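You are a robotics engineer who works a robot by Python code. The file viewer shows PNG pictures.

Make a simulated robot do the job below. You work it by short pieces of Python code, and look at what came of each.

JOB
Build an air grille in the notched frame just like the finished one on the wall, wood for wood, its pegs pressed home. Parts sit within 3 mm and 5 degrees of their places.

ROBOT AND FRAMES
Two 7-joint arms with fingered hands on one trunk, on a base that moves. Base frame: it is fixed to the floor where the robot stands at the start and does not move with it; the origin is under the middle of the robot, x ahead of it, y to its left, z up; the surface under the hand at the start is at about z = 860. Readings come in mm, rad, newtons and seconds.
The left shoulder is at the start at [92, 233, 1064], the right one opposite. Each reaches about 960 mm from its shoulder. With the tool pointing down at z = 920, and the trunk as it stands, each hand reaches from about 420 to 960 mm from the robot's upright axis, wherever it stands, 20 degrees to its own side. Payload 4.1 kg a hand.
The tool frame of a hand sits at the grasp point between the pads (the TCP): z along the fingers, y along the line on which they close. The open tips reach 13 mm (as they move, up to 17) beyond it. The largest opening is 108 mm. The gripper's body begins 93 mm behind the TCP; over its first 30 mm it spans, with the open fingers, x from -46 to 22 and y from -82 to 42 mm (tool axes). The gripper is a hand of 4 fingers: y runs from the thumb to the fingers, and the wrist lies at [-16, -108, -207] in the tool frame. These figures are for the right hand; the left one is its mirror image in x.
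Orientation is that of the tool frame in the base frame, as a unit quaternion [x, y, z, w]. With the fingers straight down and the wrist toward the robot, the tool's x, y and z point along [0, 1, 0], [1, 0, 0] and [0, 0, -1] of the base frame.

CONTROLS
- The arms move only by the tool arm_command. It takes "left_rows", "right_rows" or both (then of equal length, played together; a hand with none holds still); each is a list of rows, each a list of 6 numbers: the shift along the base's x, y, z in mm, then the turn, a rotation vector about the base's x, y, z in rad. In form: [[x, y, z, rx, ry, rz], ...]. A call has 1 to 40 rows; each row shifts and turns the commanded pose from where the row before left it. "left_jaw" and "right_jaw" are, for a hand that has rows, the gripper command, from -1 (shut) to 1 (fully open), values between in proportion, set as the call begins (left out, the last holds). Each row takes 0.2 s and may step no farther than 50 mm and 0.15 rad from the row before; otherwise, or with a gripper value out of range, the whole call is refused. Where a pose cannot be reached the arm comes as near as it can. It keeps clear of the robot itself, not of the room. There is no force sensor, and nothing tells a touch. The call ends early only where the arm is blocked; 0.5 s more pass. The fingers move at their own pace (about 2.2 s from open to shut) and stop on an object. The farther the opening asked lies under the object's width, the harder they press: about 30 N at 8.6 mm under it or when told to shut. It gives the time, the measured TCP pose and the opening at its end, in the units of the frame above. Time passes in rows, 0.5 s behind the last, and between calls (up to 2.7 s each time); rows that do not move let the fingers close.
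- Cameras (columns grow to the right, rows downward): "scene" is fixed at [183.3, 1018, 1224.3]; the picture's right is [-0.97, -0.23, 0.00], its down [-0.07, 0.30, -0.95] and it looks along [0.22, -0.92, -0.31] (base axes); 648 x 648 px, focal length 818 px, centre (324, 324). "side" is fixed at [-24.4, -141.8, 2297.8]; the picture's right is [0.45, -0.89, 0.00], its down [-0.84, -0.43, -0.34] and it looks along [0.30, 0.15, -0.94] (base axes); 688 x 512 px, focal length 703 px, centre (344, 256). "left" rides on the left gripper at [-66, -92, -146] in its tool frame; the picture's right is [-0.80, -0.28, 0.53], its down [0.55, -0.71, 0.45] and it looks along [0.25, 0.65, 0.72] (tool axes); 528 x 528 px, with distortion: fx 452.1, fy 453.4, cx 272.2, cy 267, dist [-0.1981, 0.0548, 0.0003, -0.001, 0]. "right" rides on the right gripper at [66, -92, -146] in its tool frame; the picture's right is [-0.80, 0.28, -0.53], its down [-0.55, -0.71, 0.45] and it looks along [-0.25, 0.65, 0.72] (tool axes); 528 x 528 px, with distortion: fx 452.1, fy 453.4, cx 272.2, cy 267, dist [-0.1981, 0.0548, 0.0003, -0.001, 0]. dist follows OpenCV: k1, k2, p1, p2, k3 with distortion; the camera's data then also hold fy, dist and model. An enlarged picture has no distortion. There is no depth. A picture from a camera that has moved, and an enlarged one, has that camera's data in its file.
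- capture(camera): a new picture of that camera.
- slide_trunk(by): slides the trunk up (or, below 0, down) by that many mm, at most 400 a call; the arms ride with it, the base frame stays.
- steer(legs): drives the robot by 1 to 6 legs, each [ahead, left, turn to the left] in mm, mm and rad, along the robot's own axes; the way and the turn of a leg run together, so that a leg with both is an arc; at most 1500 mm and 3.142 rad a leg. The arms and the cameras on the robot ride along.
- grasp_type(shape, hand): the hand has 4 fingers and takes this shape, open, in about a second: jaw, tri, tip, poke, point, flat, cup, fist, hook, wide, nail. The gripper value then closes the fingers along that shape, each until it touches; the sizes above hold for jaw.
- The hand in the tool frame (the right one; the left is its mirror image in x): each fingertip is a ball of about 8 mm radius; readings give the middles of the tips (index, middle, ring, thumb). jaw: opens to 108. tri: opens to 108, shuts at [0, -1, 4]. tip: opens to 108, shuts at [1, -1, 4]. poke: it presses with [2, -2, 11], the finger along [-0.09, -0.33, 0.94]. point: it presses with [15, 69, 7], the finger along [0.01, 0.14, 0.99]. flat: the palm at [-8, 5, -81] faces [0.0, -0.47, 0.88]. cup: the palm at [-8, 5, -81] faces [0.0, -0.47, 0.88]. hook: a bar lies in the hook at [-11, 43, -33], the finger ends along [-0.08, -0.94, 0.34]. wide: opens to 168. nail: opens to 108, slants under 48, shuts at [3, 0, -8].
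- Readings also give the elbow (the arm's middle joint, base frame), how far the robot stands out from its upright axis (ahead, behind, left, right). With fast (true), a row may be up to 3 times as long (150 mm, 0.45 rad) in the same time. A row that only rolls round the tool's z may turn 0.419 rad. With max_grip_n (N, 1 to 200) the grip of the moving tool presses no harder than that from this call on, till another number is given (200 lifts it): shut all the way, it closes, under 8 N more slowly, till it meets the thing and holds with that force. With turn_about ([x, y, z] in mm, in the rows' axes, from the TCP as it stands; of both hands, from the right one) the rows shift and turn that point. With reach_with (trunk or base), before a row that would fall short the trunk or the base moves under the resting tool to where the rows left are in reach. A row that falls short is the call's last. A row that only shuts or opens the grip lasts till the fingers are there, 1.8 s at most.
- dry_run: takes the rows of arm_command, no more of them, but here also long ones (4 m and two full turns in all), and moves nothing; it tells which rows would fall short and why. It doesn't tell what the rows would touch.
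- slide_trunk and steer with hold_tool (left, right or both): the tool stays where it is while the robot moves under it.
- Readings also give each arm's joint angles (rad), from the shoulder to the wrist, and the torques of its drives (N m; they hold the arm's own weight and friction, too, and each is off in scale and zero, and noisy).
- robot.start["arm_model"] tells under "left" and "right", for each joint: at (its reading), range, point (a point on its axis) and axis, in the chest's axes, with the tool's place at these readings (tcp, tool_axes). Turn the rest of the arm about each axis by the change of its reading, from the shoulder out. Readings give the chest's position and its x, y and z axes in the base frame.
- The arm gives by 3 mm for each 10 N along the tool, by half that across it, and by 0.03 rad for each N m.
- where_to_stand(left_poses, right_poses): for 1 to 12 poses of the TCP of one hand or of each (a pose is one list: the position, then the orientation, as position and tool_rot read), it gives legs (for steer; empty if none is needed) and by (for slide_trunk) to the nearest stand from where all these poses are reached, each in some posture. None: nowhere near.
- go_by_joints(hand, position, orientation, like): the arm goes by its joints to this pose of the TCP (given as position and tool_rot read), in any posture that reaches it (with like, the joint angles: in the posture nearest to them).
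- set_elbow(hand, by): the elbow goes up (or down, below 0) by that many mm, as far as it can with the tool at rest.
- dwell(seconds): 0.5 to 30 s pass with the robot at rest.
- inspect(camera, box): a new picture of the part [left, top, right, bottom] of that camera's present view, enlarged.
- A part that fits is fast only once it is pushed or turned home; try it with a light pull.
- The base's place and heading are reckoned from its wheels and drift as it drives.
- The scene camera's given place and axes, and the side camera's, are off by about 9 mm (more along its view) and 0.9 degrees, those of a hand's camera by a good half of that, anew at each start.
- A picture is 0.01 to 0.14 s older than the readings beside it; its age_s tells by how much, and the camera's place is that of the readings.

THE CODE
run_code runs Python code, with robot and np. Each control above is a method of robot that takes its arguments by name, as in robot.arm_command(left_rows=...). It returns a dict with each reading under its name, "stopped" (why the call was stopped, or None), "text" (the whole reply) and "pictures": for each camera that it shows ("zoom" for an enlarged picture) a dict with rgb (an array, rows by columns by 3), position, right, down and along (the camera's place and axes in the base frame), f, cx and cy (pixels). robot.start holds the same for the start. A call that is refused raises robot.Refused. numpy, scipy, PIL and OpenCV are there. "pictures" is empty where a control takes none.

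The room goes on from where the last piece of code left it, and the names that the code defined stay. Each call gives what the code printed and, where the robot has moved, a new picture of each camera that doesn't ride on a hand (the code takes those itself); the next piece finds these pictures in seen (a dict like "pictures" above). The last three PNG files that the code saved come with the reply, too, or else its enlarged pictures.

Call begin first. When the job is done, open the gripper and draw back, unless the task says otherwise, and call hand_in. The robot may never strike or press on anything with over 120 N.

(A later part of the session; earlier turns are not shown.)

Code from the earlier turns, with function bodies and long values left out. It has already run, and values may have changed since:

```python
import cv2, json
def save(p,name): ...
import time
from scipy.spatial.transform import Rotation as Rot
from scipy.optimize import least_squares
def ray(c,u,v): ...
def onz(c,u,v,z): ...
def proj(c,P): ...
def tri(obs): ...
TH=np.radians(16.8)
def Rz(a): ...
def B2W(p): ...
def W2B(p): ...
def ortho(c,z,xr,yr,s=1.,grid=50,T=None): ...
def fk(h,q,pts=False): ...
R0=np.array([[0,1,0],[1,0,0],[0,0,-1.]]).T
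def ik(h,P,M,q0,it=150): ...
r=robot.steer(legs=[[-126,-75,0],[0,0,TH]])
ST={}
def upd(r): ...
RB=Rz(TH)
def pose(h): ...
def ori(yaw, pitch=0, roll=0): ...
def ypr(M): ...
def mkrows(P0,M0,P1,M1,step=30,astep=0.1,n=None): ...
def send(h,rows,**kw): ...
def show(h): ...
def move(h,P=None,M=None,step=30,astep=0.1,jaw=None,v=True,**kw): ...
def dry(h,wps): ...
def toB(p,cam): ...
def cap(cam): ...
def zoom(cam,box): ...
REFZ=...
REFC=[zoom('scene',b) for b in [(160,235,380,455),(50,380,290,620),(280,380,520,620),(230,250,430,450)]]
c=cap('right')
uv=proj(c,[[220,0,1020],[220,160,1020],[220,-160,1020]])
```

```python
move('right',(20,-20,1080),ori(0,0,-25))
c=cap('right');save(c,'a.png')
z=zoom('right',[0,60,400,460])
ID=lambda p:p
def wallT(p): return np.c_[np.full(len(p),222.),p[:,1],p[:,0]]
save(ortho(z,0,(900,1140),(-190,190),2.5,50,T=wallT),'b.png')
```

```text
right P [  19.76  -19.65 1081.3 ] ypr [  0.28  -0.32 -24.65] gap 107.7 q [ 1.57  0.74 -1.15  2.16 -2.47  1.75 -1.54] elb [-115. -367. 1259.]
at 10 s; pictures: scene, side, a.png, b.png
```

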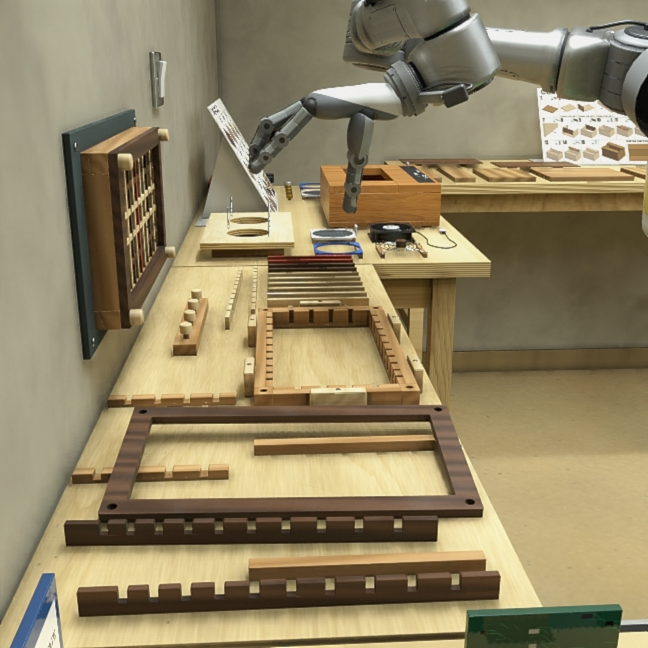

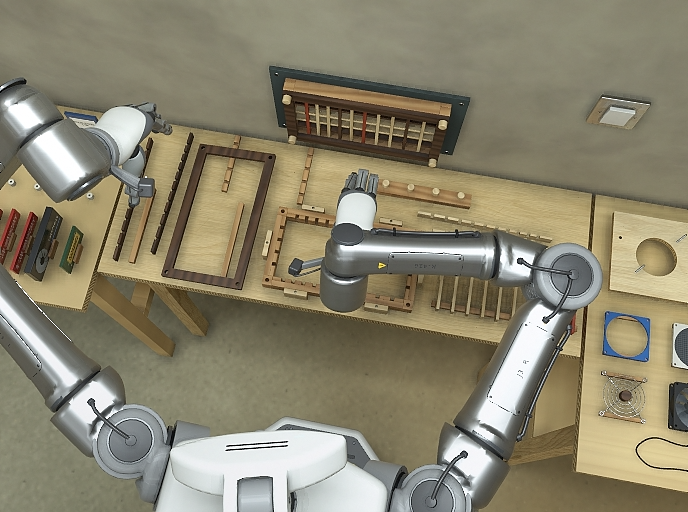

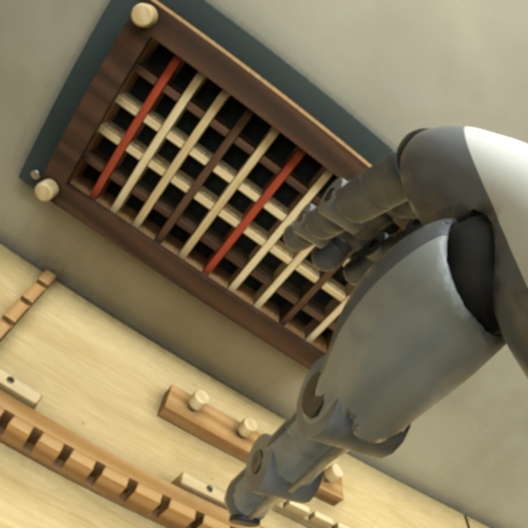

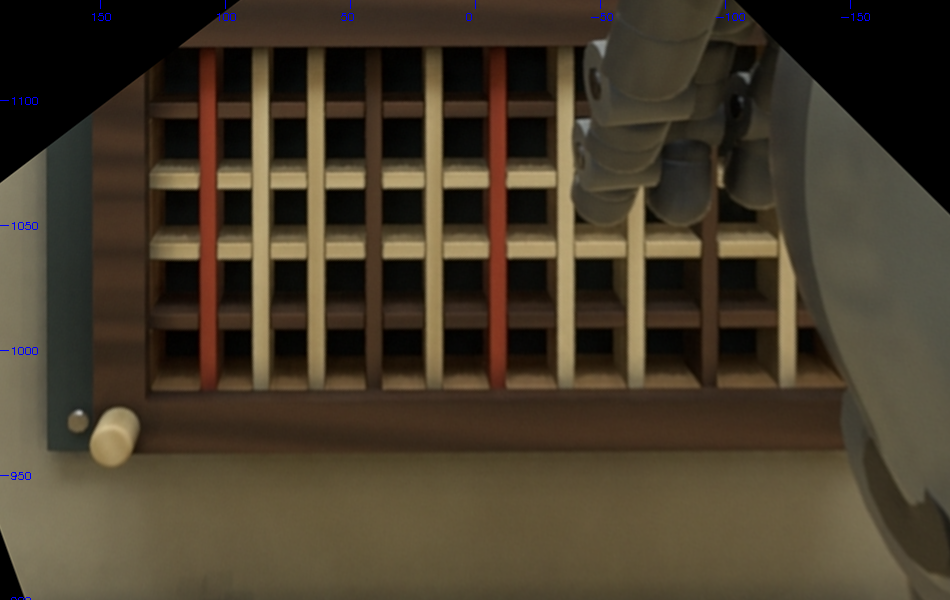

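```python
move('right',(-60,-20,1050),ori(0,0,0))
move('right',(-60,-20,990),ori(0,0,0))
c=cap('right');save(c,'a.png')
z=zoom('right',[0,100,300,400]);save(z,'b.png')
save(ortho(z,887,(-100,140),(-180,180),3,50,T=ID),'c.png')
```

```text
right P [ -60.38  -20.42 1048.1 ] ypr [-0.13  0.16 -0.02] gap 107.7 q [ 1.52  0.73 -1.07  2.11 -2.06  1.75 -1.55] elb [-110. -366. 1248.]
right P [-59.36 -19.47 991.7 ] ypr [-0.13  0.07 -0.09] gap 107.7 q [ 1.45  0.7  -1.16  2.13 -2.17  1.71 -1.51] elb [-107. -362. 1215.]
at 13 s; pictures: scene, side, a.png, b.png, c.png
```

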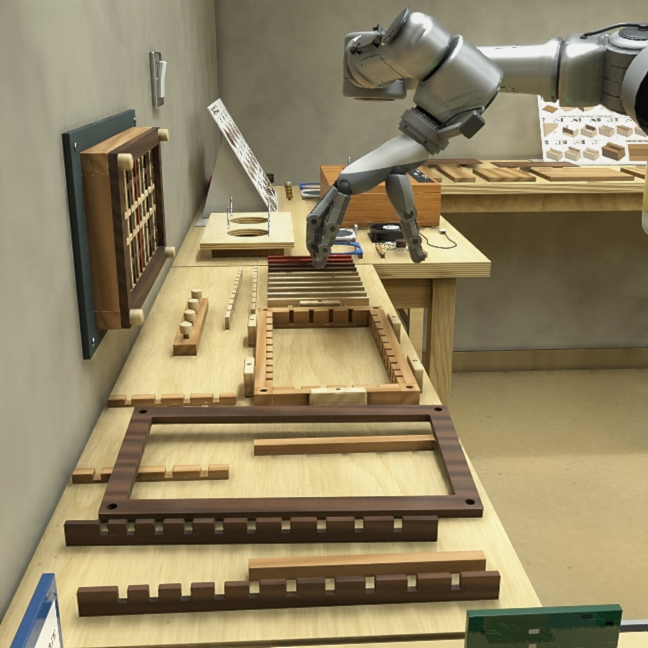

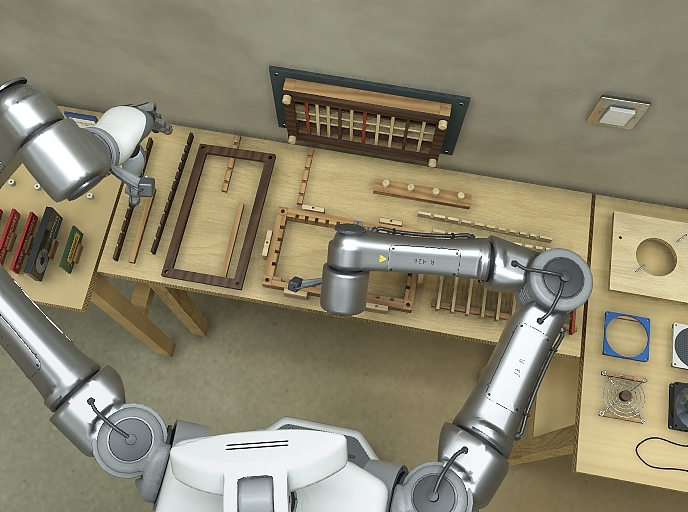

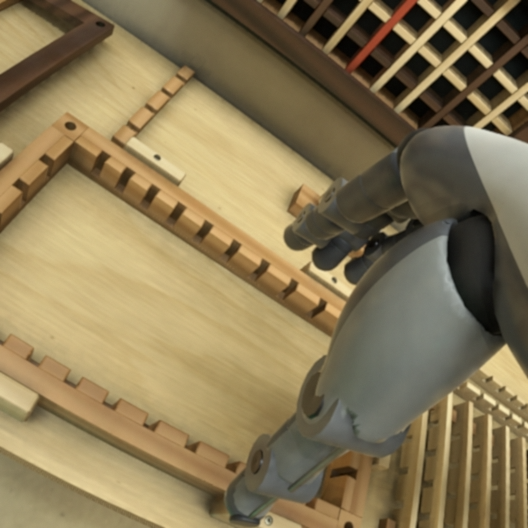

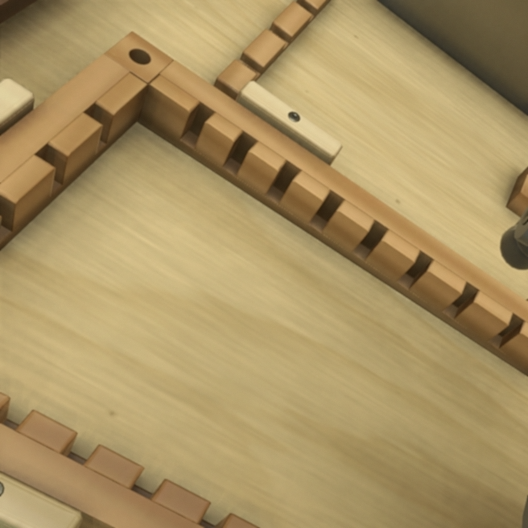

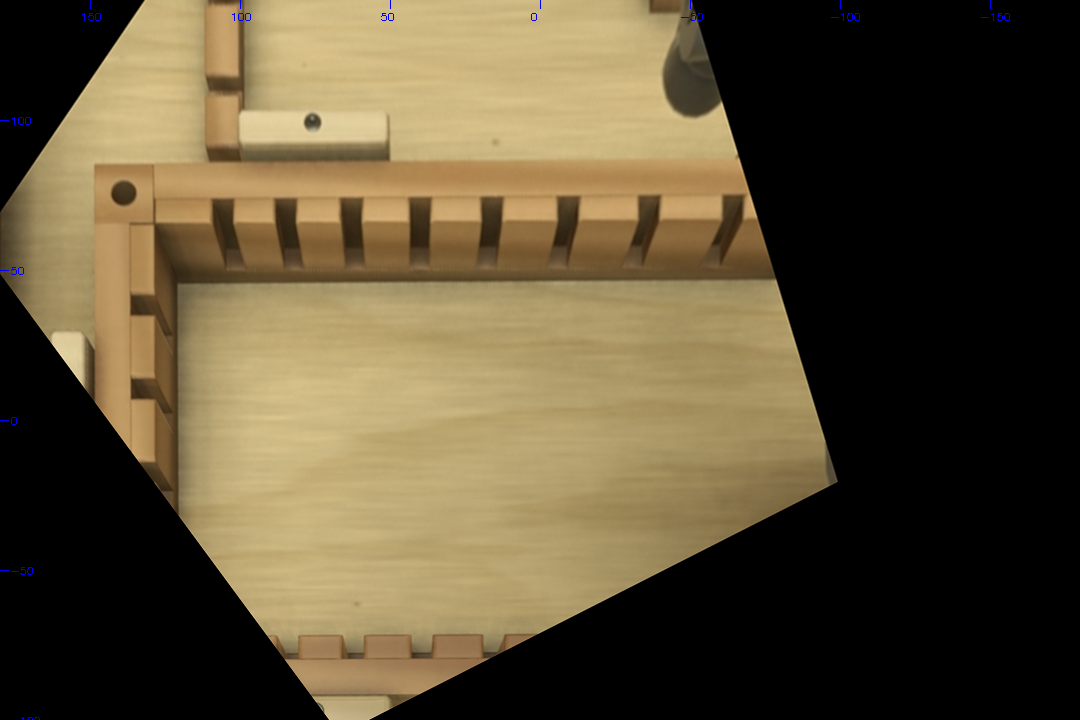

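```python
from scipy import ndimage as ndi
SIZE={'left':(528,528),'right':(528,528),'side':(688,512),'scene':(648,648)}
CAL={k:np.zeros(6) for k in SIZE}
def corr(c,x=None):
    x=CAL[c['cam']] if x is None else x
    A=np.array([c['right'],c['down'],c['along']]).T
    U,_,Vt=np.linalg.svd(A);A=U@Vt
    A2=A@Rot.from_rotvec(x[3:]).as_matrix()
    d=dict(c);d['position']=c['position']+A@x[:3];d['right'],d['down'],d['along']=A2.T
    d['cx']=c['cx']-0.5;d['cy']=c['cy']-0.5
    return d
def zoomat(cam,P,full=None,w=None):
    full=full or cap(cam)
    u,v=proj(corr(full),P)[0];W,Hh=SIZE[cam]
    w=w or W/6; hh=w*Hh/W
    if not(0<u<W and 0<v<Hh): return None
    x0=min(max(u-w/2,0),W-w);y0=min(max(v-hh/2,0),Hh-hh)
    return zoom(cam,[x0,y0,x0+w,y0+hh])
def patch(c,P,half,s):
    return ortho(corr(c),P[2],(P[0]-half,P[0]+half),(P[1]-half,P[1]+half),s,0,T=ID)
def fitcirc(pts):
    c=pts.mean(0)
    f=lambda x:np.hypot(*(pts-x[:2]).T)-x[2]
    r=least_squares(f,[*c,np.hypot(*(pts-c).T).mean()],loss='cauchy',f_scale=1.0)
    return r.x,np.median(np.abs(f(r.x)))
def circle(c,P,rad,search=8,s=10,sign=1):
    half=search+rad+4;im=patch(c,P,half,s);g=cv2.GaussianBlur(im.astype(np.float32).mean(2),(0,0),1.5)
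    n=int((rad+2)*s);yy,xx=np.mgrid[-n:n+1,-n:n+1];rr=np.hypot(xx,yy)/s
    a=(rr<rad-.3)&(rr>rad*.4);b=(rr>rad+.4)&(rr<rad+1.8)
    k=(b/b.sum()-a/a.sum()).astype(np.float32)
    g2=g.copy();g2[g<3]=np.median(g)
    sc=sign*cv2.filter2D(np.log(g2+10),-1,k)
    yy,xx=np.mgrid[:g.shape[0],:g.shape[1]];sc[np.hypot(xx-half*s,yy-half*s)>search*s]=-9
    j,i=np.unravel_index(sc.argmax(),sc.shape);cen=np.array([i,j],float)
    for it in range(2):
        pts=[];rs=np.arange((rad-1)*s,(rad+1)*s,.25)
        for an in np.linspace(0,2*np.pi,60,endpoint=False):
            d=np.array([np.cos(an),np.sin(an)]);q=cen+rs[:,None]*d
            pr=ndi.map_coordinates(g,[q[:,1],q[:,0]],order=1);gr=sign*np.gradient(ndi.gaussian_filter1d(pr,4))
            pts.append(q[gr.argmax()])
        x,err=fitcirc(np.array(pts));cen=x[:2]
    Q=np.array([P[0]+half-x[1]/s,P[1]+half-x[0]/s,P[2]])
    vis=im.copy();cv2.circle(vis,(int(x[0]*16),int(x[1]*16)),int(x[2]*16),(0,255,0),1,cv2.LINE_AA,4)
    return dict(Q=Q,r=x[2]/s,err=err/s,score=sc.max(),vis=vis,uv=proj(corr(c),Q)[0])
def montage(ims,n=8,sz=150,labels=None):
    ims=[cv2.resize(i,(sz,sz),interpolation=cv2.INTER_AREA) for i in ims]
    if labels:
        for i,l in zip(ims,labels): cv2.putText(i,str(l),(2,12),0,0.45,(0,0,255),1)
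    while len(ims)%n: ims.append(np.zeros((sz,sz,3),np.uint8))
    return np.vstack([np.hstack(ims[i:i+n]) for i in range(0,len(ims),n)])
LM={'hFL':[76,139,887],'hFR':[76,-161,887],'hNL':[-82,139,887],'hNR':[-82,-161,887],
    'sFL':[96,76,892],'sFR':[96,-98,892],'sNL':[-102,76,892],'sNR':[-102,-98,892],'sL':[-3,159,892],'sR':[-3,-181,892]}
LM={k:np.array(v,float) for k,v in LM.items()}
OBS=[];VIEW=[0]
def observe(cam,keys=None,search=8,store=True):
    full=cap(cam);VIEW[0]+=1;out=[]
    for k in keys or LM:
        u,v=proj(corr(full),LM[k])[0]
        d=LM[k]-full['position']
        if d@full['along']<0.7*np.linalg.norm(d): continue
        W,Hh=SIZE[cam]
        if not(12<u<W-12 and 12<v<Hh-12): continue
        z=zoomat(cam,LM[k],full)
        o=circle(z,LM[k],4.2 if k[0]=='h' else 3.0,search)
        z2={a:b for a,b in z.items() if a!='rgb'}
        o.update(k=k,c=z2,view=VIEW[0],cam=cam,full_uv=(u,v),q=ST.get(cam+'_joint angles'));out.append(o)
    if store: OBS.extend(out)
    return out
oo=observe('right',store=False)
for o in oo: print(o['k'],o['Q'],round(o['r'],2),round(o['err'],2),round(float(o['score']),2))
save(montage([o['vis'] for o in oo],4,250,[o['k'] for o in oo]),'a.png')
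```

```text
hFL [ 75.66 138.59 887.  ] 4.25 0.02 0.82
hFR [  69.78 -165.36  887.  ] 3.96 0.41 0.0
sFL [ 94.18  75.01 892.  ] 2.96 0.05 0.82
sFR [ 95.53 -95.9  892.  ] 2.98 0.06 0.8
sR [  -2.97 -187.05  892.  ] 3.03 0.32 0.12
at 13 s; pictures: a.png
```

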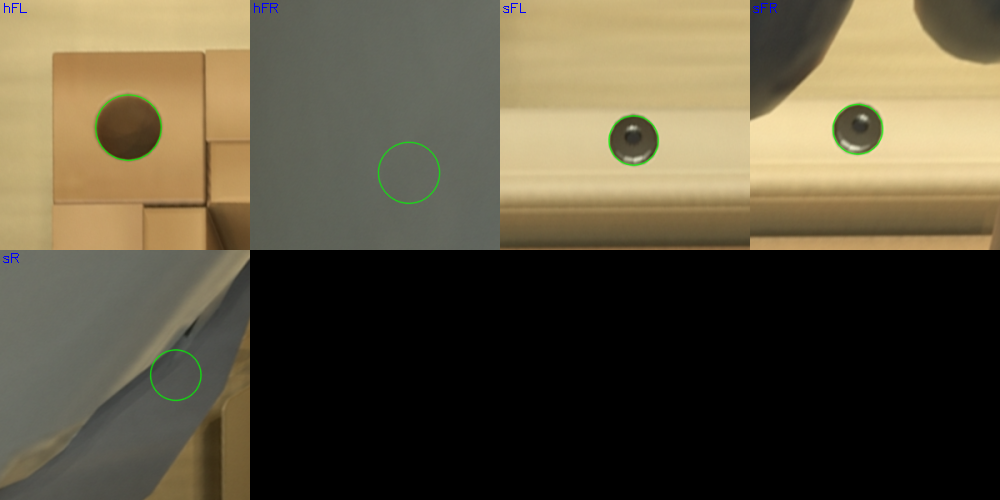

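```python
move('left',(-69,420,1300),ori(0))
VR=[((-60,-20,990),ori(0)),((-110,40,1000),ori(0)),((-110,-130,1000),ori(0)),((-20,-170,970),ori(0)),((-60,-120,1040),ori(0,0,20)),
    ((-40,-120,990),ori(30)),((-60,20,980),ori(35)),((-20,90,970),ori(0)),((-40,60,1000),ori(-45)),((-60,-60,990),ori(-50)),((-50,-40,980),ori(-90)),((-20,130,980),ori(-90)),((-60,150,1020),ori(-90,0,10))]
print(dry('right',VR))
```

```text
left P [ -72.14  418.09 1301.4 ] ypr [-0.22 -0.21  0.28] gap 107.7 q [ 1.22  1.77 -0.48  1.73 -1.41  1.59 -2.73] elb [-407.  595. 1326.]
every row is in reach
right fingertips at the last pose, as now bent (base frame): [[339.0, 158.0, 1002.0], [321.0, 152.0, 1002.0], [304.0, 146.0, 1006.0], [289.0, 268.0, 1024.0]]
at 14 s; pictures: scene, side
```

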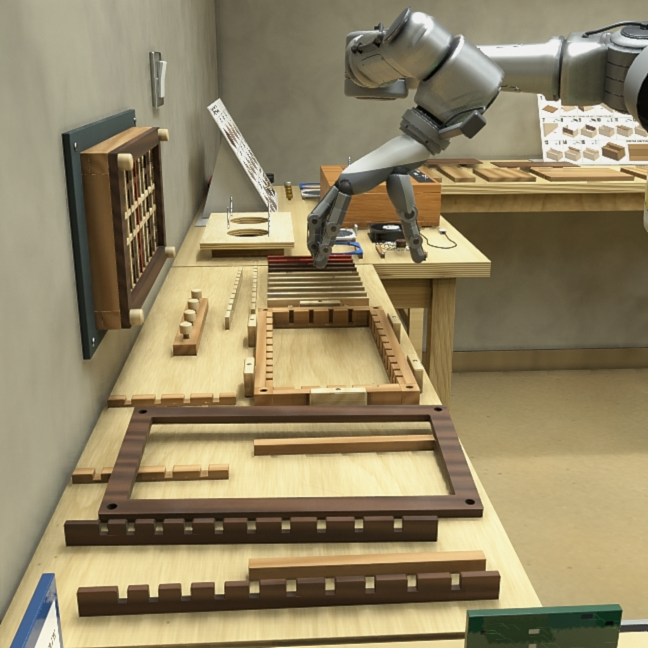

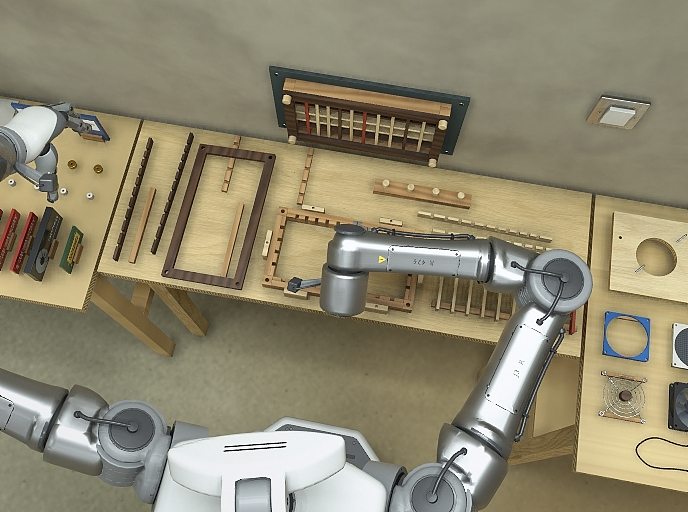

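```python
def dwell(s=0.5): return upd(robot.dwell(seconds=s))
def good(o): return o['err']<0.13 and o['score']>0.35
FULL=[]
def runviews(h,V):
    for P,M in V:
        move(h,P,M,v=False);p1=pose(h);dwell(0.5);p2=pose(h)
        oo=observe(h);FULL.append(cap(h))
        print(VIEW[0],(p1[0]-P).round(1),(p2[0]-P).round(1),np.degrees(Rot.from_matrix(p2[1]@M.T).as_rotvec()).round(2),[o['k'] for o in oo if good(o)], W2B(ST['chest position']).round(1))
runviews('right',VR[:10])
show('right')
G=[o for o in OBS if good(o)]
save(montage([o['vis'] for o in G],10,110,[o['k']+str(o['view']) for o in G]),'a.png')
```

```text
2 [-0.9 -2.  -1.7] [-0.9 -1.7 -2.1] [-0.32  0.05  0.03] ['hFL', 'sFL', 'sFR'] [-556.3    2.9 1192.2]
3 [0.4 0.9 0. ] [ 0.3  1.5 -0.3] [ 0.16 -0.02  0.03] ['hFL', 'hNL', 'hNR', 'sFL', 'sNR', 'sL', 'sR'] [-557.5    3.3 1191.8]
4 [ 2.1 -1.5 -2. ] [ 1.8 -1.8 -2. ] [-0.18 -0.14  0.19] ['hNR', 'sFL', 'sFR', 'sNR', 'sR'] [-556.2    2.5 1190.4]
5 [0.5 0.9 2.2] [-0.8  0.5  3.1] [ 0.09  0.07 -0.38] ['hFR', 'hNR', 'sFR', 'sR'] [-556.7    2.8 1191. ]
6 [ 1.2  1.4 -2.2] [ 1.2  1.4 -1.7] [0.18 0.07 0.1 ] ['hNR', 'sFL', 'sFR', 'sR'] [-556.7    3.  1191. ]
7 [-1.   0.9 -1. ] [-1.   0.7 -1. ] [ 0.    0.   -0.08] ['hFL', 'hNR', 'sFL', 'sFR', 'sL'] [-556.8    2.9 1191. ]
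8 [-0.9 -0.9  3.8] [-0.7 -0.4  3.8] [ 0.03 -0.16 -0.23] ['hFL', 'hNL', 'sFR', 'sL'] [-556.6    3.6 1190.6]
9 [ 1.7 -0.5 -4.4] [ 1.5 -0.7 -4.3] [-0.02 -0.16  0.29] ['hFL', 'hFR', 'hNL', 'sFL', 'sL'] [-556.     2.7 1191.1]
10 [0.3 0.5 1.5] [-0.7 -0.4  0. ] [0.17 0.28 0.05] ['sFL', 'sFR'] [-556.6    2.9 1188. ]
11 [ 1.2  1.7 -0.5] [0.1 1.3 0.3] [-0.29 -0.29 -0.18] ['hFR', 'sFR', 'sR'] [-556.4    3.6 1190.3]
right P [-59.92 -58.69 990.3 ] ypr [-50.18   0.04  -0.41] gap 107.8 q [ 1.83  0.61 -1.63  1.93 -1.74  1.73 -0.63] elb [-109. -289. 1332.]
at 35 s; pictures: scene, side, a.png
```

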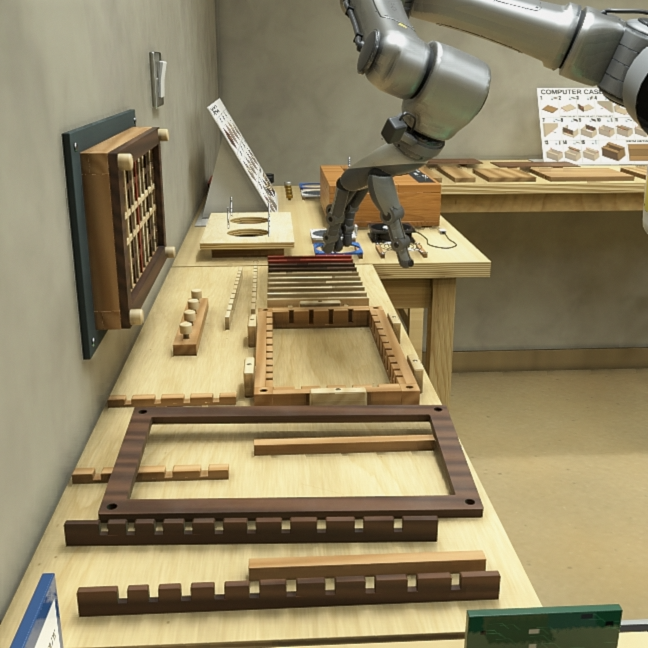

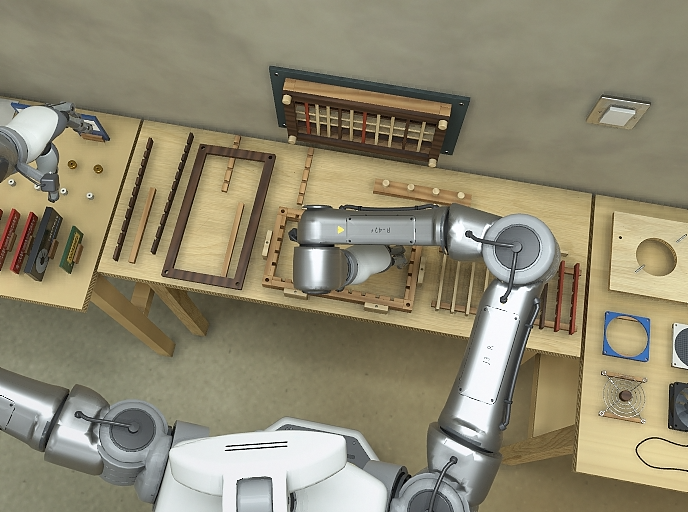

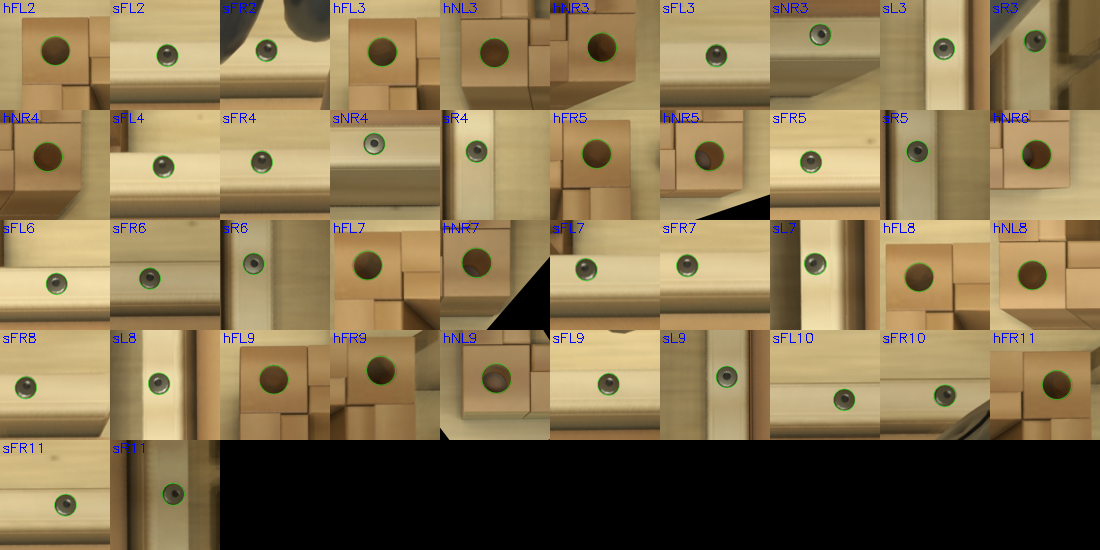

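```python
CMD={h:pose(h) for h in('left','right')}
def move(h,P=None,M=None,step=30,astep=0.1,jaw=None,v=True,n=None,hold=0,**kw):
    P0,M0=CMD[h]
    P=P0 if P is None else np.array(P,float);M=M0 if M is None else M
    if jaw is not None: kw[h+'_jaw']=float(jaw)
    rows=mkrows(P0,M0,P,M,step,astep,n)+[[0.]*6]*hold
    CMD[h]=(P.copy(),M.copy())
    r=send(h,rows,**kw)
    if v: show(h)
    return r
def show(h):
    P,M=pose(h);print(h,'P',P.round(1),'err',(P-CMD[h][0]).round(1),'ypr',ypr(M),'gap',ST[h+'_finger_gap'],'q',np.array(ST[h+'_joint angles']),'elb',W2B(ST[h+'_elbow']).round())
runviews('right',VR[10:]+[((-30,60,960),ori(-90)),((-60,40,990),ori(-60)),((-100,-20,960),ori(0)),((-100,-100,960),ori(0,-15,15)),((-100,60,980),ori(0,15,15))])
move('right',(-100,-100,1080),ori(0));move('right',(-60,-420,1200),ori(0))
```

```text
12 [-0.  -0.1 -1. ] [ 0.1 -0.3 -1. ] [-0.11  0.02  0.11] ['hFR', 'hNR', 'sNR', 'sR'] [-556.2    2.8 1191.7]
13 [1.7 0.3 0.4] [1.7 0.8 0.5] [-0.11  0.02  0.22] ['hFL', 'hFR', 'sR'] [-556.4    5.3 1191.7]
14 [ 1.3  0.8 -1.4] [ 1.4  0.4 -1.5] [ 0.3  -0.14  0.16] ['hFR', 'hNL', 'hNR', 'sFR', 'sNL', 'sNR', 'sR'] [-556.7    4.9 1191.8]
15 [ 0.8 -1.4 -1.2] [ 0.9 -1.3 -1.2] [ 0.11 -0.02  0.22] ['hFR', 'sR'] [-556.3    4.8 1191.7]
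16 [-0.8  0.9 -0.8] [-0.7  1.  -0.6] [ 0.13 -0.1   0.33] ['hFR', 'sFR'] [-555.9    4.3 1192.6]
17 [ 0.8  0.1 -0.9] [ 0.8  0.4 -0.9] [-0.11  0.34  0.03] ['hFL', 'hNR', 'sFL', 'sL'] [-556.6    3.1 1190.5]
18 [-0.7  0.1  0.4] [-0.5 -0.3  0.5] [0.01 0.15 0.05] ['hNR', 'sFR', 'sNR', 'sR'] [-556.4    2.8 1190.3]
19 [ 1.8  0.4 -0.8] [ 1.6 -0.  -0.8] [ 0.08  0.25 -0.06] ['hFL', 'hNL', 'sFL', 'sL'] [-556.3    3.2 1190. ]
right P [-100.5  -99.3 1078.6] err [-0.5  0.7 -1.4] ypr [ 0.19 -0.16  0.02] gap 107.8 q [ 2.21  1.03 -1.84  2.3  -1.79  1.13 -1.37] elb [-227. -401. 1462.]
right P [ -59.6 -423.3 1199.3] err [ 0.4 -3.3 -0.7] ypr [ 0.03 -0.09 -0.07] gap 107.8 q [ 2.21  1.9  -1.87  1.9  -1.43  1.19 -2.73] elb [-457. -593. 1340.]
at 57 s; pictures: scene, side, 243_zoom.png, 244_zoom.png, 245_zoom.png
```

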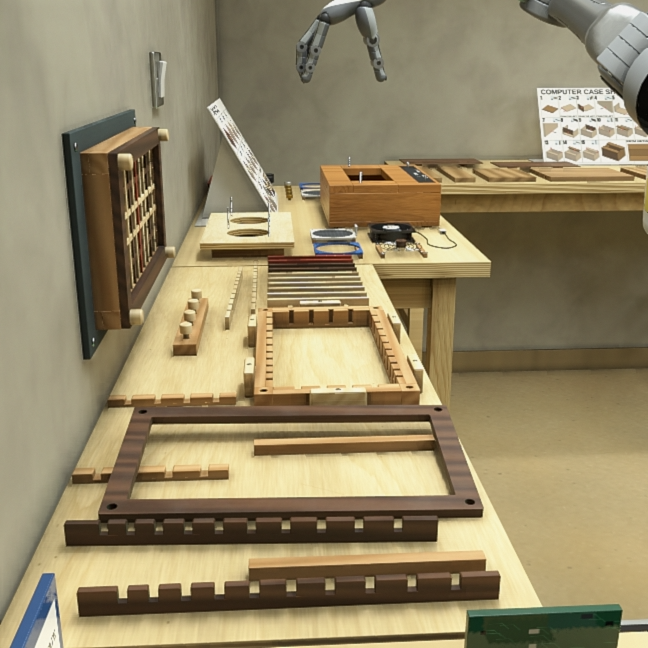

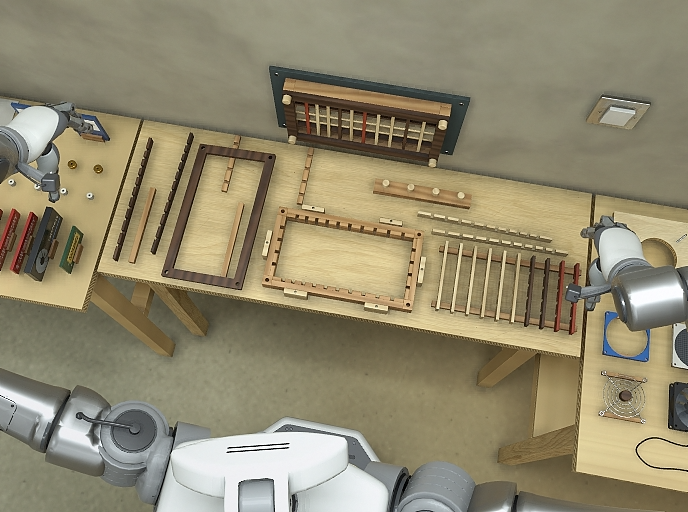

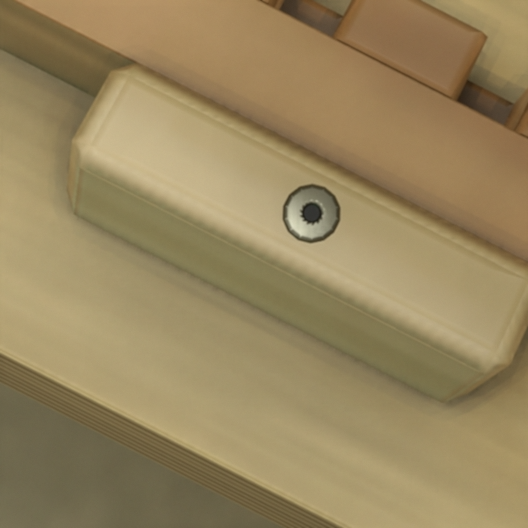

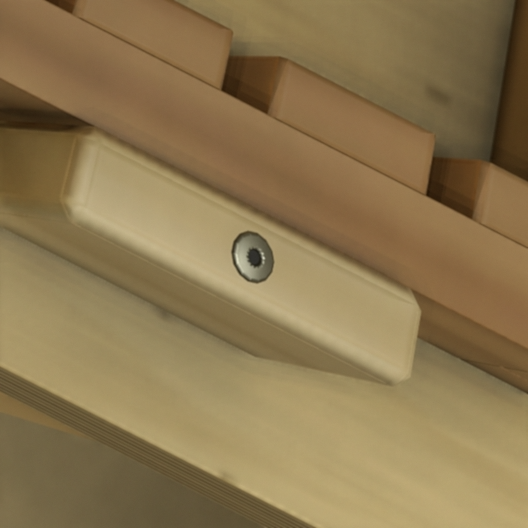

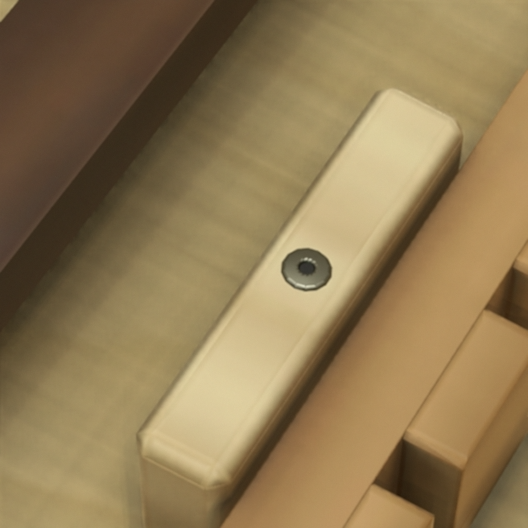

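```python
for cam in('side','scene'):
    oo=observe(cam,search=30)
    for o in oo: print(cam,o['k'],o['Q'],round(o['r'],2),round(o['err'],2),round(float(o['score']),2))
    save(montage([o['vis'] for o in oo],5,200,[o['k'] for o in oo]),cam+'_m.png')
REF={'side':cap('side'),'scene':cap('scene')}
REFZ=[zoom('side',[x,y,x+172,y+128]) for x,y in [(100,125),(100,200),(250,200),(250,125),(400,170),(420,225),(270,65),(330,65)]]
def mir(P,yaw,pitch=0,roll=0): return ((P[0],-20-P[1],P[2]),ori(-yaw,-pitch,roll))
VL=[((-70,200,1080),ori(0)),mir((-60,-20,990),0),mir((-110,40,1000),0),mir((-110,-130,1000),0),mir((-20,-170,970),0),mir((-60,-120,1040),0,0,20),mir((-40,-120,990),30),mir((-60,20,980),35),mir((-20,90,970),0),mir((-40,60,1000),-45),mir((-60,-60,990),-50),mir((-50,-40,980),-90),mir((-20,130,980),-90),mir((-60,150,1020),-90,0,10),mir((-60,40,990),-60),mir((-100,-20,960),0),mir((-100,-100,960),0,-15,15),mir((-100,60,980),0,15,15)]
print(dry('left',VL))
```

```text
side hFL [ 92.89 148.52 887.  ] 4.37 0.02 1.0
side hFR [  91.62 -152.01  887.  ] 4.37 0.03 0.97
side hNL [-67.2  148.45 887.  ] 4.41 0.04 0.94
side hNR [ -68.14 -151.76  887.  ] 4.39 0.01 1.03
side sFL [110.08  84.08 892.  ] 2.97 0.03 0.66
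side sFR [109.43 -87.61 892.  ] 2.97 0.03 0.61
side sNL [-81.66  56.4  892.  ] 2.9 0.4 0.4
side sNR [ -83.79 -114.54  892.  ] 2.79 0.17 0.37
side sL [ -3.29 143.14 892.  ] 3.64 0.27 0.69
side sR [  12.04 -168.88  892.  ] 2.98 0.03 0.47
scene hFL [ 65.57 158.76 887.  ] 4.1 0.07 1.34
scene hFR [  60.82 -187.15  887.  ] 3.63 0.19 0.28
scene hNL [-89.66 158.43 887.  ] 4.07 0.06 1.39
scene hNR [ -77.57 -187.91  887.  ] 4.06 0.4 0.38
scene sFL [ 82.43  93.84 892.  ] 3.04 0.13 0.77
scene sFR [ 82.99 -70.24 892.  ] 3.06 0.16 0.71
scene sNL [-82.85  98.75 892.  ] 2.72 0.24 1.01
scene sNR [ -85.91 -112.01  892.  ] 3.7 0.05 1.29
scene sL [-12.31 172.04 892.  ] 3.02 0.1 0.69
scene sR [ -18.91 -198.71  892.  ] 3.09 0.29 0.3
every row is in reach
left fingertips at the last pose, as now bent (base frame): [[401.0, -14.0, 963.0], [397.0, 4.0, 958.0], [392.0, 22.0, 957.0], [282.0, -25.0, 991.0]]
at 57 s; pictures: scene, side, side_m.png, scene_m.png
```

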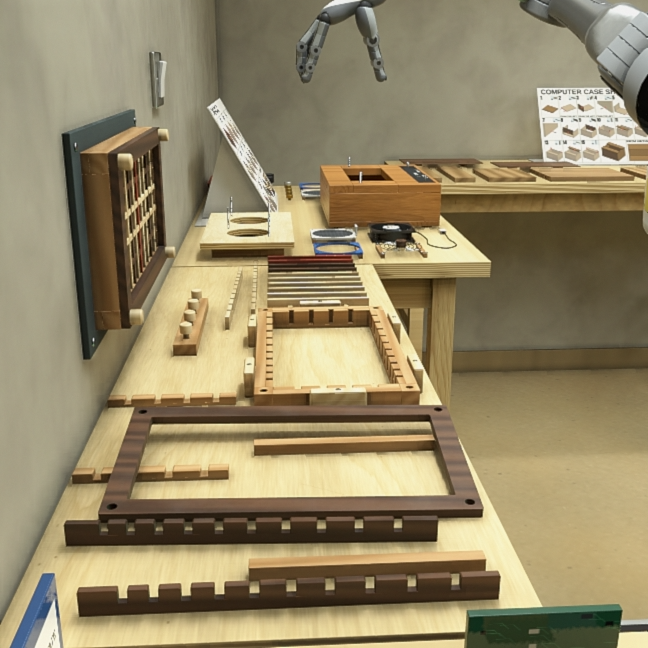

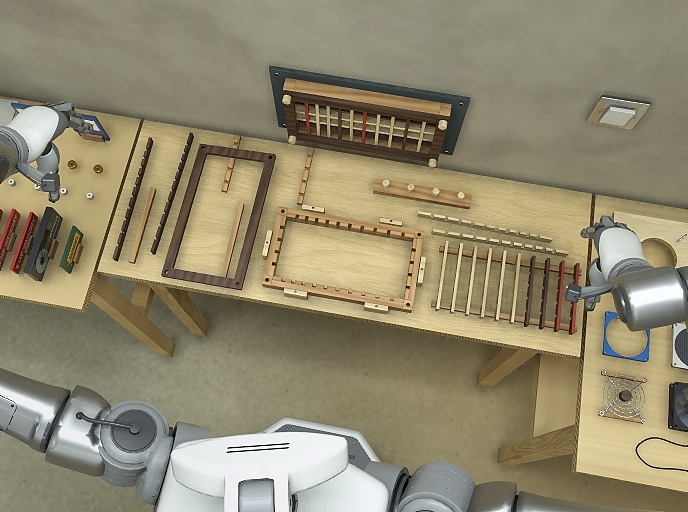

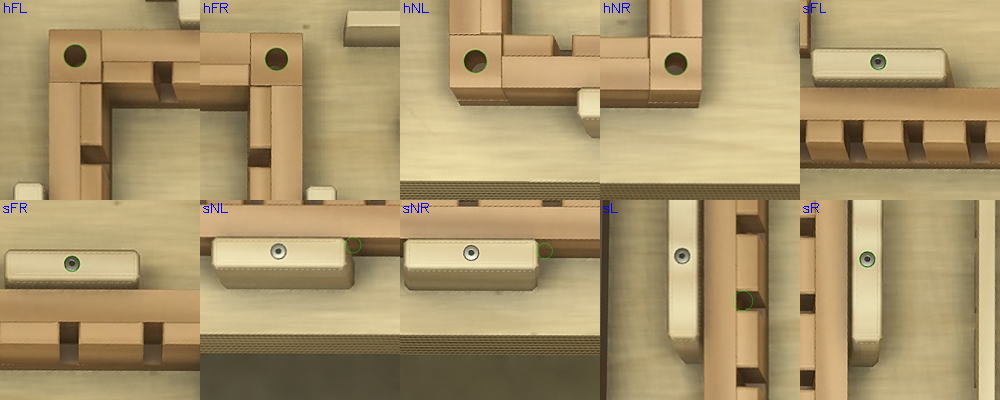

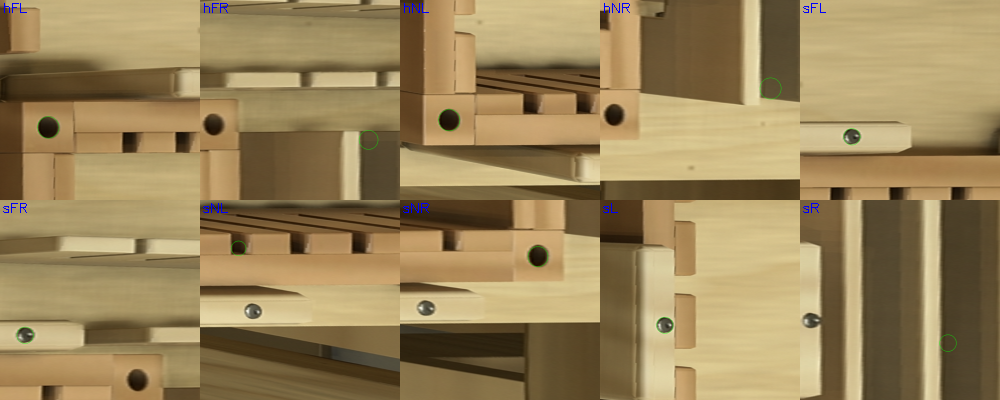

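```python
for o in OBS:
    if o['cam']=='side' and o['k'] in('sNL','sNR','sL'): o['score']=0
    if o['cam']=='scene':
        if o['k']=='sNR': o['k']='hNR'
        elif o['k'] in('hFR','hNR','sNL','sR'): o['score']=0
runviews('left',VL)
move('left',(-100,100,1080),ori(0));move('left',(-60,400,1250),ori(0))
G=[o for o in OBS if good(o) and o['cam']=='left']
save(montage([o['vis'] for o in G],12,90,[o['k']+str(o['view']) for o in G]),'a.png')
```

```text
22 [ 2.1 -2.4 -2. ] [ 2.3 -2.4 -2.1] [ 0.3  -0.21  0.13] ['hFL', 'hNL', 'sFL', 'sL'] [-556.7   -0.5 1188.2]
23 [ 0.2 -2.9  0.4] [ 0.3 -2.9  0.6] [ 0.3  -0.21  0.13] ['hFR', 'sFL', 'sFR'] [-555.6   -1.1 1191.8]
24 [ 0.3 -2.4 -0.2] [ 1.5 -4.5 -0.1] [ 0.3  -0.21  0.13] ['hFR', 'hNL', 'hNR', 'sNL', 'sNR', 'sR'] [-557.2   -1.5 1189.2]
25 [-0.7 -0.9  0.8] [ 1.  -2.2  1.8] [ 0.2  -0.28  0.03] ['hNL', 'sFL', 'sNL', 'sL'] [-557.1    0.2 1190.4]
26 [ 0.3  1.8 -0.1] [1.4 0.5 0.1] [ 0.2  -0.28  0.03] ['hFL', 'hNL', 'sFL', 'sL'] [-556.9    0.4 1190.4]
27 [-0.2 -0.7  0.9] [ 1.2 -0.3  0.6] [ 0.27 -0.12 -0.17] ['hNL', 'sFL', 'sL'] [-556.1   -0.5 1191.1]
28 [ 0.3 -0.8  0.8] [ 0.2 -0.9  0.9] [ 0.08 -0.21  0.22] ['hFR', 'sFL', 'sFR', 'sR'] [-556.4   -0.5 1192.4]
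29 [ 1.2 -1.9  3.5] [ 1.4 -1.6  3.5] [-0.04  0.11 -0.1 ] ['hFR', 'hNR', 'sFL', 'sR'] [-557.2   -1.6 1192.4]
30 [-0.4 -0.   0.2] [-0.2  0.2  0. ] [ 0.3  -0.21 -0.06] ['hFL', 'hFR', 'hNR'] [-557.2   -2.1 1192.4]
31 [ 0.5 -0.8  2.6] [ 0.7 -0.7  2.7] [ 0.14 -0.22  0.29] [] [-557.2   -2.2 1192.6]
32 [-1.8  0.2  0.2] [-1.9  0.3  0.6] [ 0.2  -0.11  0.02] ['hFL', 'sFL', 'sL'] [-556.2   -2.1 1190.1]
33 [-1.  -1.9  1.5] [-0.8 -1.9  1.3] [ 0.49  0.16 -0.  ] ['hFL', 'hNL', 'sL'] [-557.4   -1.5 1191. ]
34 [ 0.4 -1.6  1.6] [ 0.8 -2.2  1.8] [ 0.49  0.16 -0.  ] ['hFL', 'hNL', 'sL', 'sR'] [-557.1   -2.6 1189.5]
35 [-2.4 -2.6  3.4] [-2.3 -2.5  3.2] [0.26 0.06 0.17] ['hFL', 'hNL', 'hNR', 'sNL', 'sNR', 'sL', 'sR'] [-556.7   -2.  1189.6]
36 [ 1.7  1.5 -0.4] [ 1.5  1.3 -0.4] [ 0.21 -0.09  0.34] ['hFL'] [-557.7   -1.7 1189.2]
37 [0.4 1.1 2.4] [0.4 0.7 2.3] [ 0.07 -0.09  0.35] ['hFR', 'hNL'] [-556.7   -1.8 1189.4]
38 [0.4 0.9 1.4] [0.7 0.7 1.1] [ 0.01 -0.22 -0.11] ['hNL', 'sFL', 'sNL', 'sL'] [-556.2   -1.1 1190.4]
39 [0.3 3.  1.3] [0.2 3.4 1.4] [0.01 0.01 0.23] ['hFR', 'hNL', 'hNR'] [-556.7   -1.4 1191. ]
left P [-100.9  101.  1084.4] err [-0.9  1.   4.4] ypr [ 0.19  0.16 -0.02] gap 107.7 q [ 2.19  1.06 -1.8   2.31 -1.78  1.18 -1.37] elb [-222.  406. 1450.]
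left P [ -60.1  397.5 1250.6] err [-0.1 -2.5  0.6] ypr [ 0.19  0.16 -0.02] gap 107.7 q [ 2.24  1.85 -1.76  1.87 -1.41  1.32 -2.67] elb [-439.  589. 1356.]
at 104 s; pictures: scene, side, a.png
```

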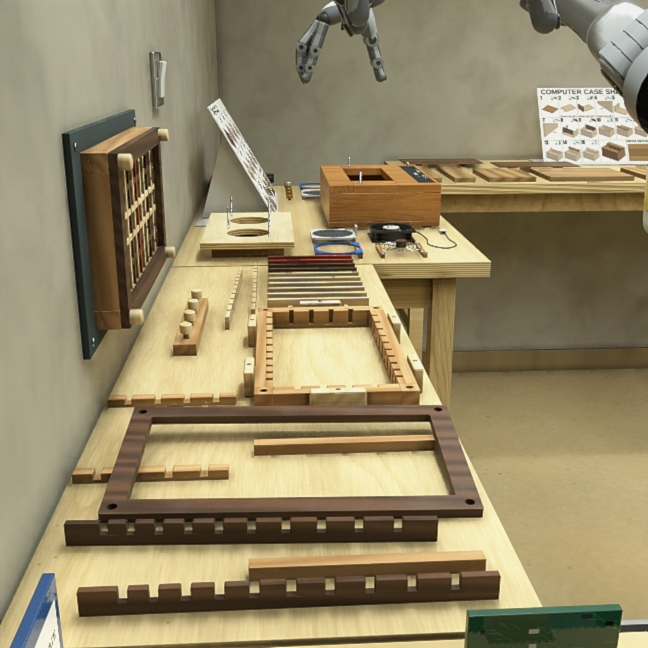

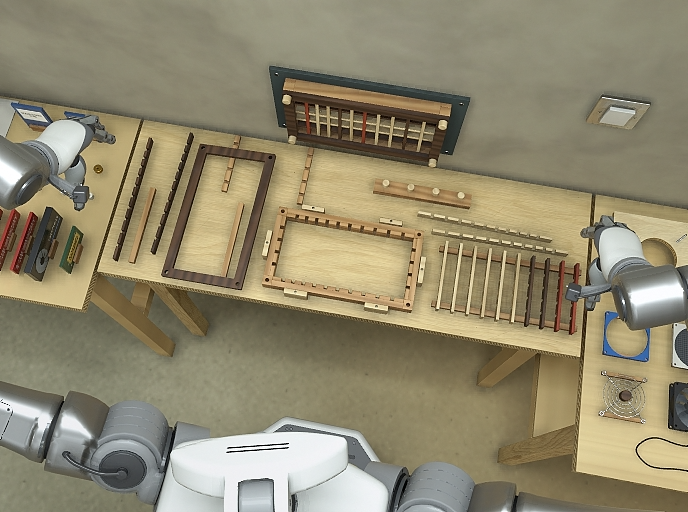

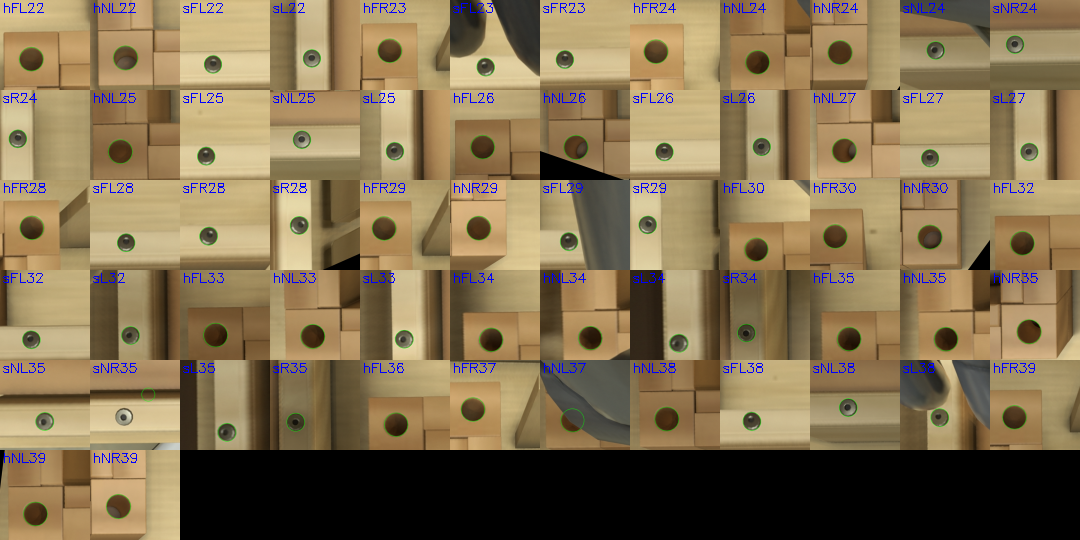

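```python
for o in OBS:
    if (o['k'],o['view']) in [('sNR',35),('hNL',37)]: o['score']=0
def perturb(c,x):
    # x: shift and turn of the hand about its TCP (bench axes)
    R=Rot.from_rotvec(x[3:]).as_matrix();d=dict(c);T=c['tcp'][0]
    d['position']=T+R@(c['position']-T)+x[:3]
    for k in('right','down','along'): d[k]=R@c[k]
    return d
def bundle(sp=0.5,sr=0.002,sobs=0.08):
    G=[o for o in OBS if good(o)];keys=list(LM);cams=list(CAL)
    views=sorted({o['view'] for o in G if 'tcp' in o['c']});nl=3*len(keys)
    x0=np.r_[np.concatenate([LM[k] for k in keys]),np.concatenate([CAL[c] for c in cams]),np.zeros(6*len(views))]
    from scipy.sparse import lil_matrix
    def un(x): return dict(zip(keys,x[:nl].reshape(-1,3))),dict(zip(cams,x[nl:nl+24].reshape(-1,6))),dict(zip(views,x[nl+24:].reshape(-1,6)))
    def f(x):
        L,Cc,V=un(x);r=[]
        for o in G:
            c=corr(o['c'],Cc[o['cam']])
            if 'tcp' in c: c=perturb(c,V[o['view']])
            d=np.linalg.norm(L[o['k']]-c['position'])
            r.append((proj(c,L[o['k']])[0]-o['uv'])*d/c['f']/(sobs*(1 if o['k'][0]=='h' else 2)*(1 if 'tcp' in c else 1.5)))
        for cm in cams: r.append(Cc[cm]/(np.array([4,4,4,.008,.008,.008])*(1 if cm in('left','right') else 2)))
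        for v in views: r.append(V[v]/np.array([sp]*3+[sr]*3))
        return np.concatenate(r)
    Sp=lil_matrix((2*len(G)+24+6*len(views),len(x0)))
    for i,o in enumerate(G):
        a=3*keys.index(o['k']);Sp[2*i:2*i+2,a:a+3]=1;a=nl+6*cams.index(o['cam']);Sp[2*i:2*i+2,a:a+6]=1
        if 'tcp' in o['c']: a=nl+24+6*views.index(o['view']);Sp[2*i:2*i+2,a:a+6]=1
    for i in range(24+6*len(views)): Sp[2*len(G)+i,nl+i]=1
    from scipy.optimize._numdiff import approx_derivative,group_columns
    Sp=Sp.tocsr();gr=group_columns(Sp)
    jac=lambda x:approx_derivative(f,x,sparsity=(Sp,gr),method='2-point').toarray()
    r=least_squares(f,x0,jac=jac,loss='soft_l1',f_scale=2,x_scale='jac',max_nfev=40)
    sd=np.sqrt(np.diag(np.linalg.inv(r.jac.T@r.jac)))
    return un(r.x),un(sd),r.fun[:2*len(G)].reshape(-1,2),G
t0=time.time()
(L,Cc,V),(sL,sC,sV),res,G=bundle()
print(time.time()-t0,'rms',res.std())
for k in L: print(k,L[k],sL[k])
for k in Cc: print(k,Cc[k][:3],np.degrees(Cc[k][3:]),'+-',sC[k][:3],np.degrees(sC[k][3:]))
for v in V: print(v,V[v][:3],np.degrees(V[v][3:]))
print([(o['k'],o['view'],r.round(1)) for o,r in zip(G,res) if np.abs(r).max()>2.5])
```

```text
16.44294238090515 rms 4.768355875805086
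hFL [ 74.25 139.96 887.21] [0.45 0.42 0.99]
hFR [  75.38 -158.77  887.65] [0.46 0.46 0.99]
hNL [-84.09 139.39 886.9 ] [0.42 0.41 0.98]
hNR [ -82.96 -159.35  887.35] [0.43 0.44 0.99]
sFL [ 91.33  75.89 893.65] [0.44 0.4  0.99]
sFR [ 91.9  -94.49 894.02] [0.44 0.42 0.99]
sNL [-100.18   76.4   891.33] [0.45 0.53 1.18]
sNR [-100.08  -95.12  893.67] [0.41 0.41 0.99]
sL [ -5.02 156.5  893.37] [0.43 0.42 0.98]
sR [  -3.72 -175.87  893.97] [0.44 0.46 0.99]
left [ 1.27 -2.31 -0.16] [0.27 0.09 0.24] +- [0.68 0.62 0.75] [0.07 0.08 0.07]
right [-0.77  1.23 -3.31] [-0.09 -0.11  0.1 ] +- [0.67 0.6  0.75] [0.07 0.07 0.07]
side [1.77 2.14 1.87] [-0.56  0.12 -0.39] +- [3.72 3.67 2.18] [0.14 0.14 0.08]
scene [-5.21 -1.01 -2.05] [ 0.42 -0.19  0.18] +- [1.67 1.6  2.02] [0.08 0.09 0.11]
2 [-0.36 -0.24  0.19] [-0.05  0.   -0.  ]
3 [ 0.6  -0.96 -1.02] [-0.03 -0.16  0.07]
4 [-0.04 -1.08  0.34] [-0.1  -0.01  0.02]
5 [ 0.1  -1.13 -0.47] [-0.05  0.04 -0.06]
6 [-0.75 -1.01  1.13] [-0.03 -0.02 -0.08]
7 [-0.7  -2.66 -0.51] [-0.11  0.05  0.  ]
8 [ 0.46 -2.88  0.47] [-0.06 -0.23 -0.05]
9 [-0.62 -0.36  0.09] [ 0.04 -0.04 -0.01]
10 [1.02 1.34 0.15] [ 0.06 -0.09  0.11]
11 [ 0.86  1.63 -0.39] [ 0.12 -0.07  0.09]
12 [ 3.58  2.23 -0.05] [ 0.   -0.3   0.22]
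13 [ 3.56  3.15 -0.01] [ 0.01 -0.04  0.07]
14 [ 3.07  3.89 -0.03] [-0.06 -0.21 -0.04]
15 [ 2.47  1.44 -0.52] [ 0.22 -0.16  0.58]
16 [ 1.67  1.65 -0.17] [ 0.1  -0.05  0.35]
17 [ 0.09 -0.5  -1.14] [-0.06 -0.12  0.01]
18 [-2.03 -1.94  0.11] [-0.06  0.03 -0.03]
19 [-1.35 -0.27 -0.06] [-0.02  0.01  0.06]
22 [ 0.19 -0.31  0.45] [-0.02 -0.09  0.  ]
23 [0.03 0.28 0.33] [ 0.12 -0.05 -0.01]
24 [ 0.28 -1.05 -0.11] [ 0.14 -0.    0.02]
25 [ 1.26 -1.55 -0.71] [-0.11 -0.13 -0.13]
26 [ 0.35 -0.44 -0.32] [ 0.02 -0.02  0.12]
27 [ 0.66 -0.6   0.75] [-0.05 -0.13 -0.08]
28 [ 1.41  0.6  -0.29] [ 0.2  -0.16  0.09]
29 [ 0.65 -0.6   0.14] [-0.03 -0.05 -0.02]
30 [ 1.63 -1.8   0.15] [ 0.24 -0.06 -0.05]
32 [ 0.57 -2.12 -0.37] [-0.11  0.04 -0.11]
33 [ 1.31 -2.42 -0.7 ] [-0.21 -0.04 -0.28]
34 [ 2.42 -2.53 -0.21] [-0.    0.19 -0.07]
35 [ 2.22 -2.8  -0.54] [ 0.04  0.14 -0.01]
36 [ 0.31 -0.58 -0.59] [-0.18  0.04 -0.16]
37 [-0.12 -0.9   0.09] [-0.05 -0.01 -0.19]
38 [0.5  0.52 0.41] [ 0.02 -0.06 -0.04]
39 [ 1.09 -1.26  0.31] [0.04 0.02 0.02]
[('hFL', 13, array([-14.8,   0.2])), ('hNL', 14, array([-2.7,  1.1])), ('sNL', 14, array([ 60.5, -49.8])), ('sNL', 24, array([2.6, 0.4])), ('sNL', 25, array([-2.5,  3.2])), ('sNL', 35, array([ 7.3, -1.5]))]
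at 104 s; pictures: none, as the robot has not moved
```

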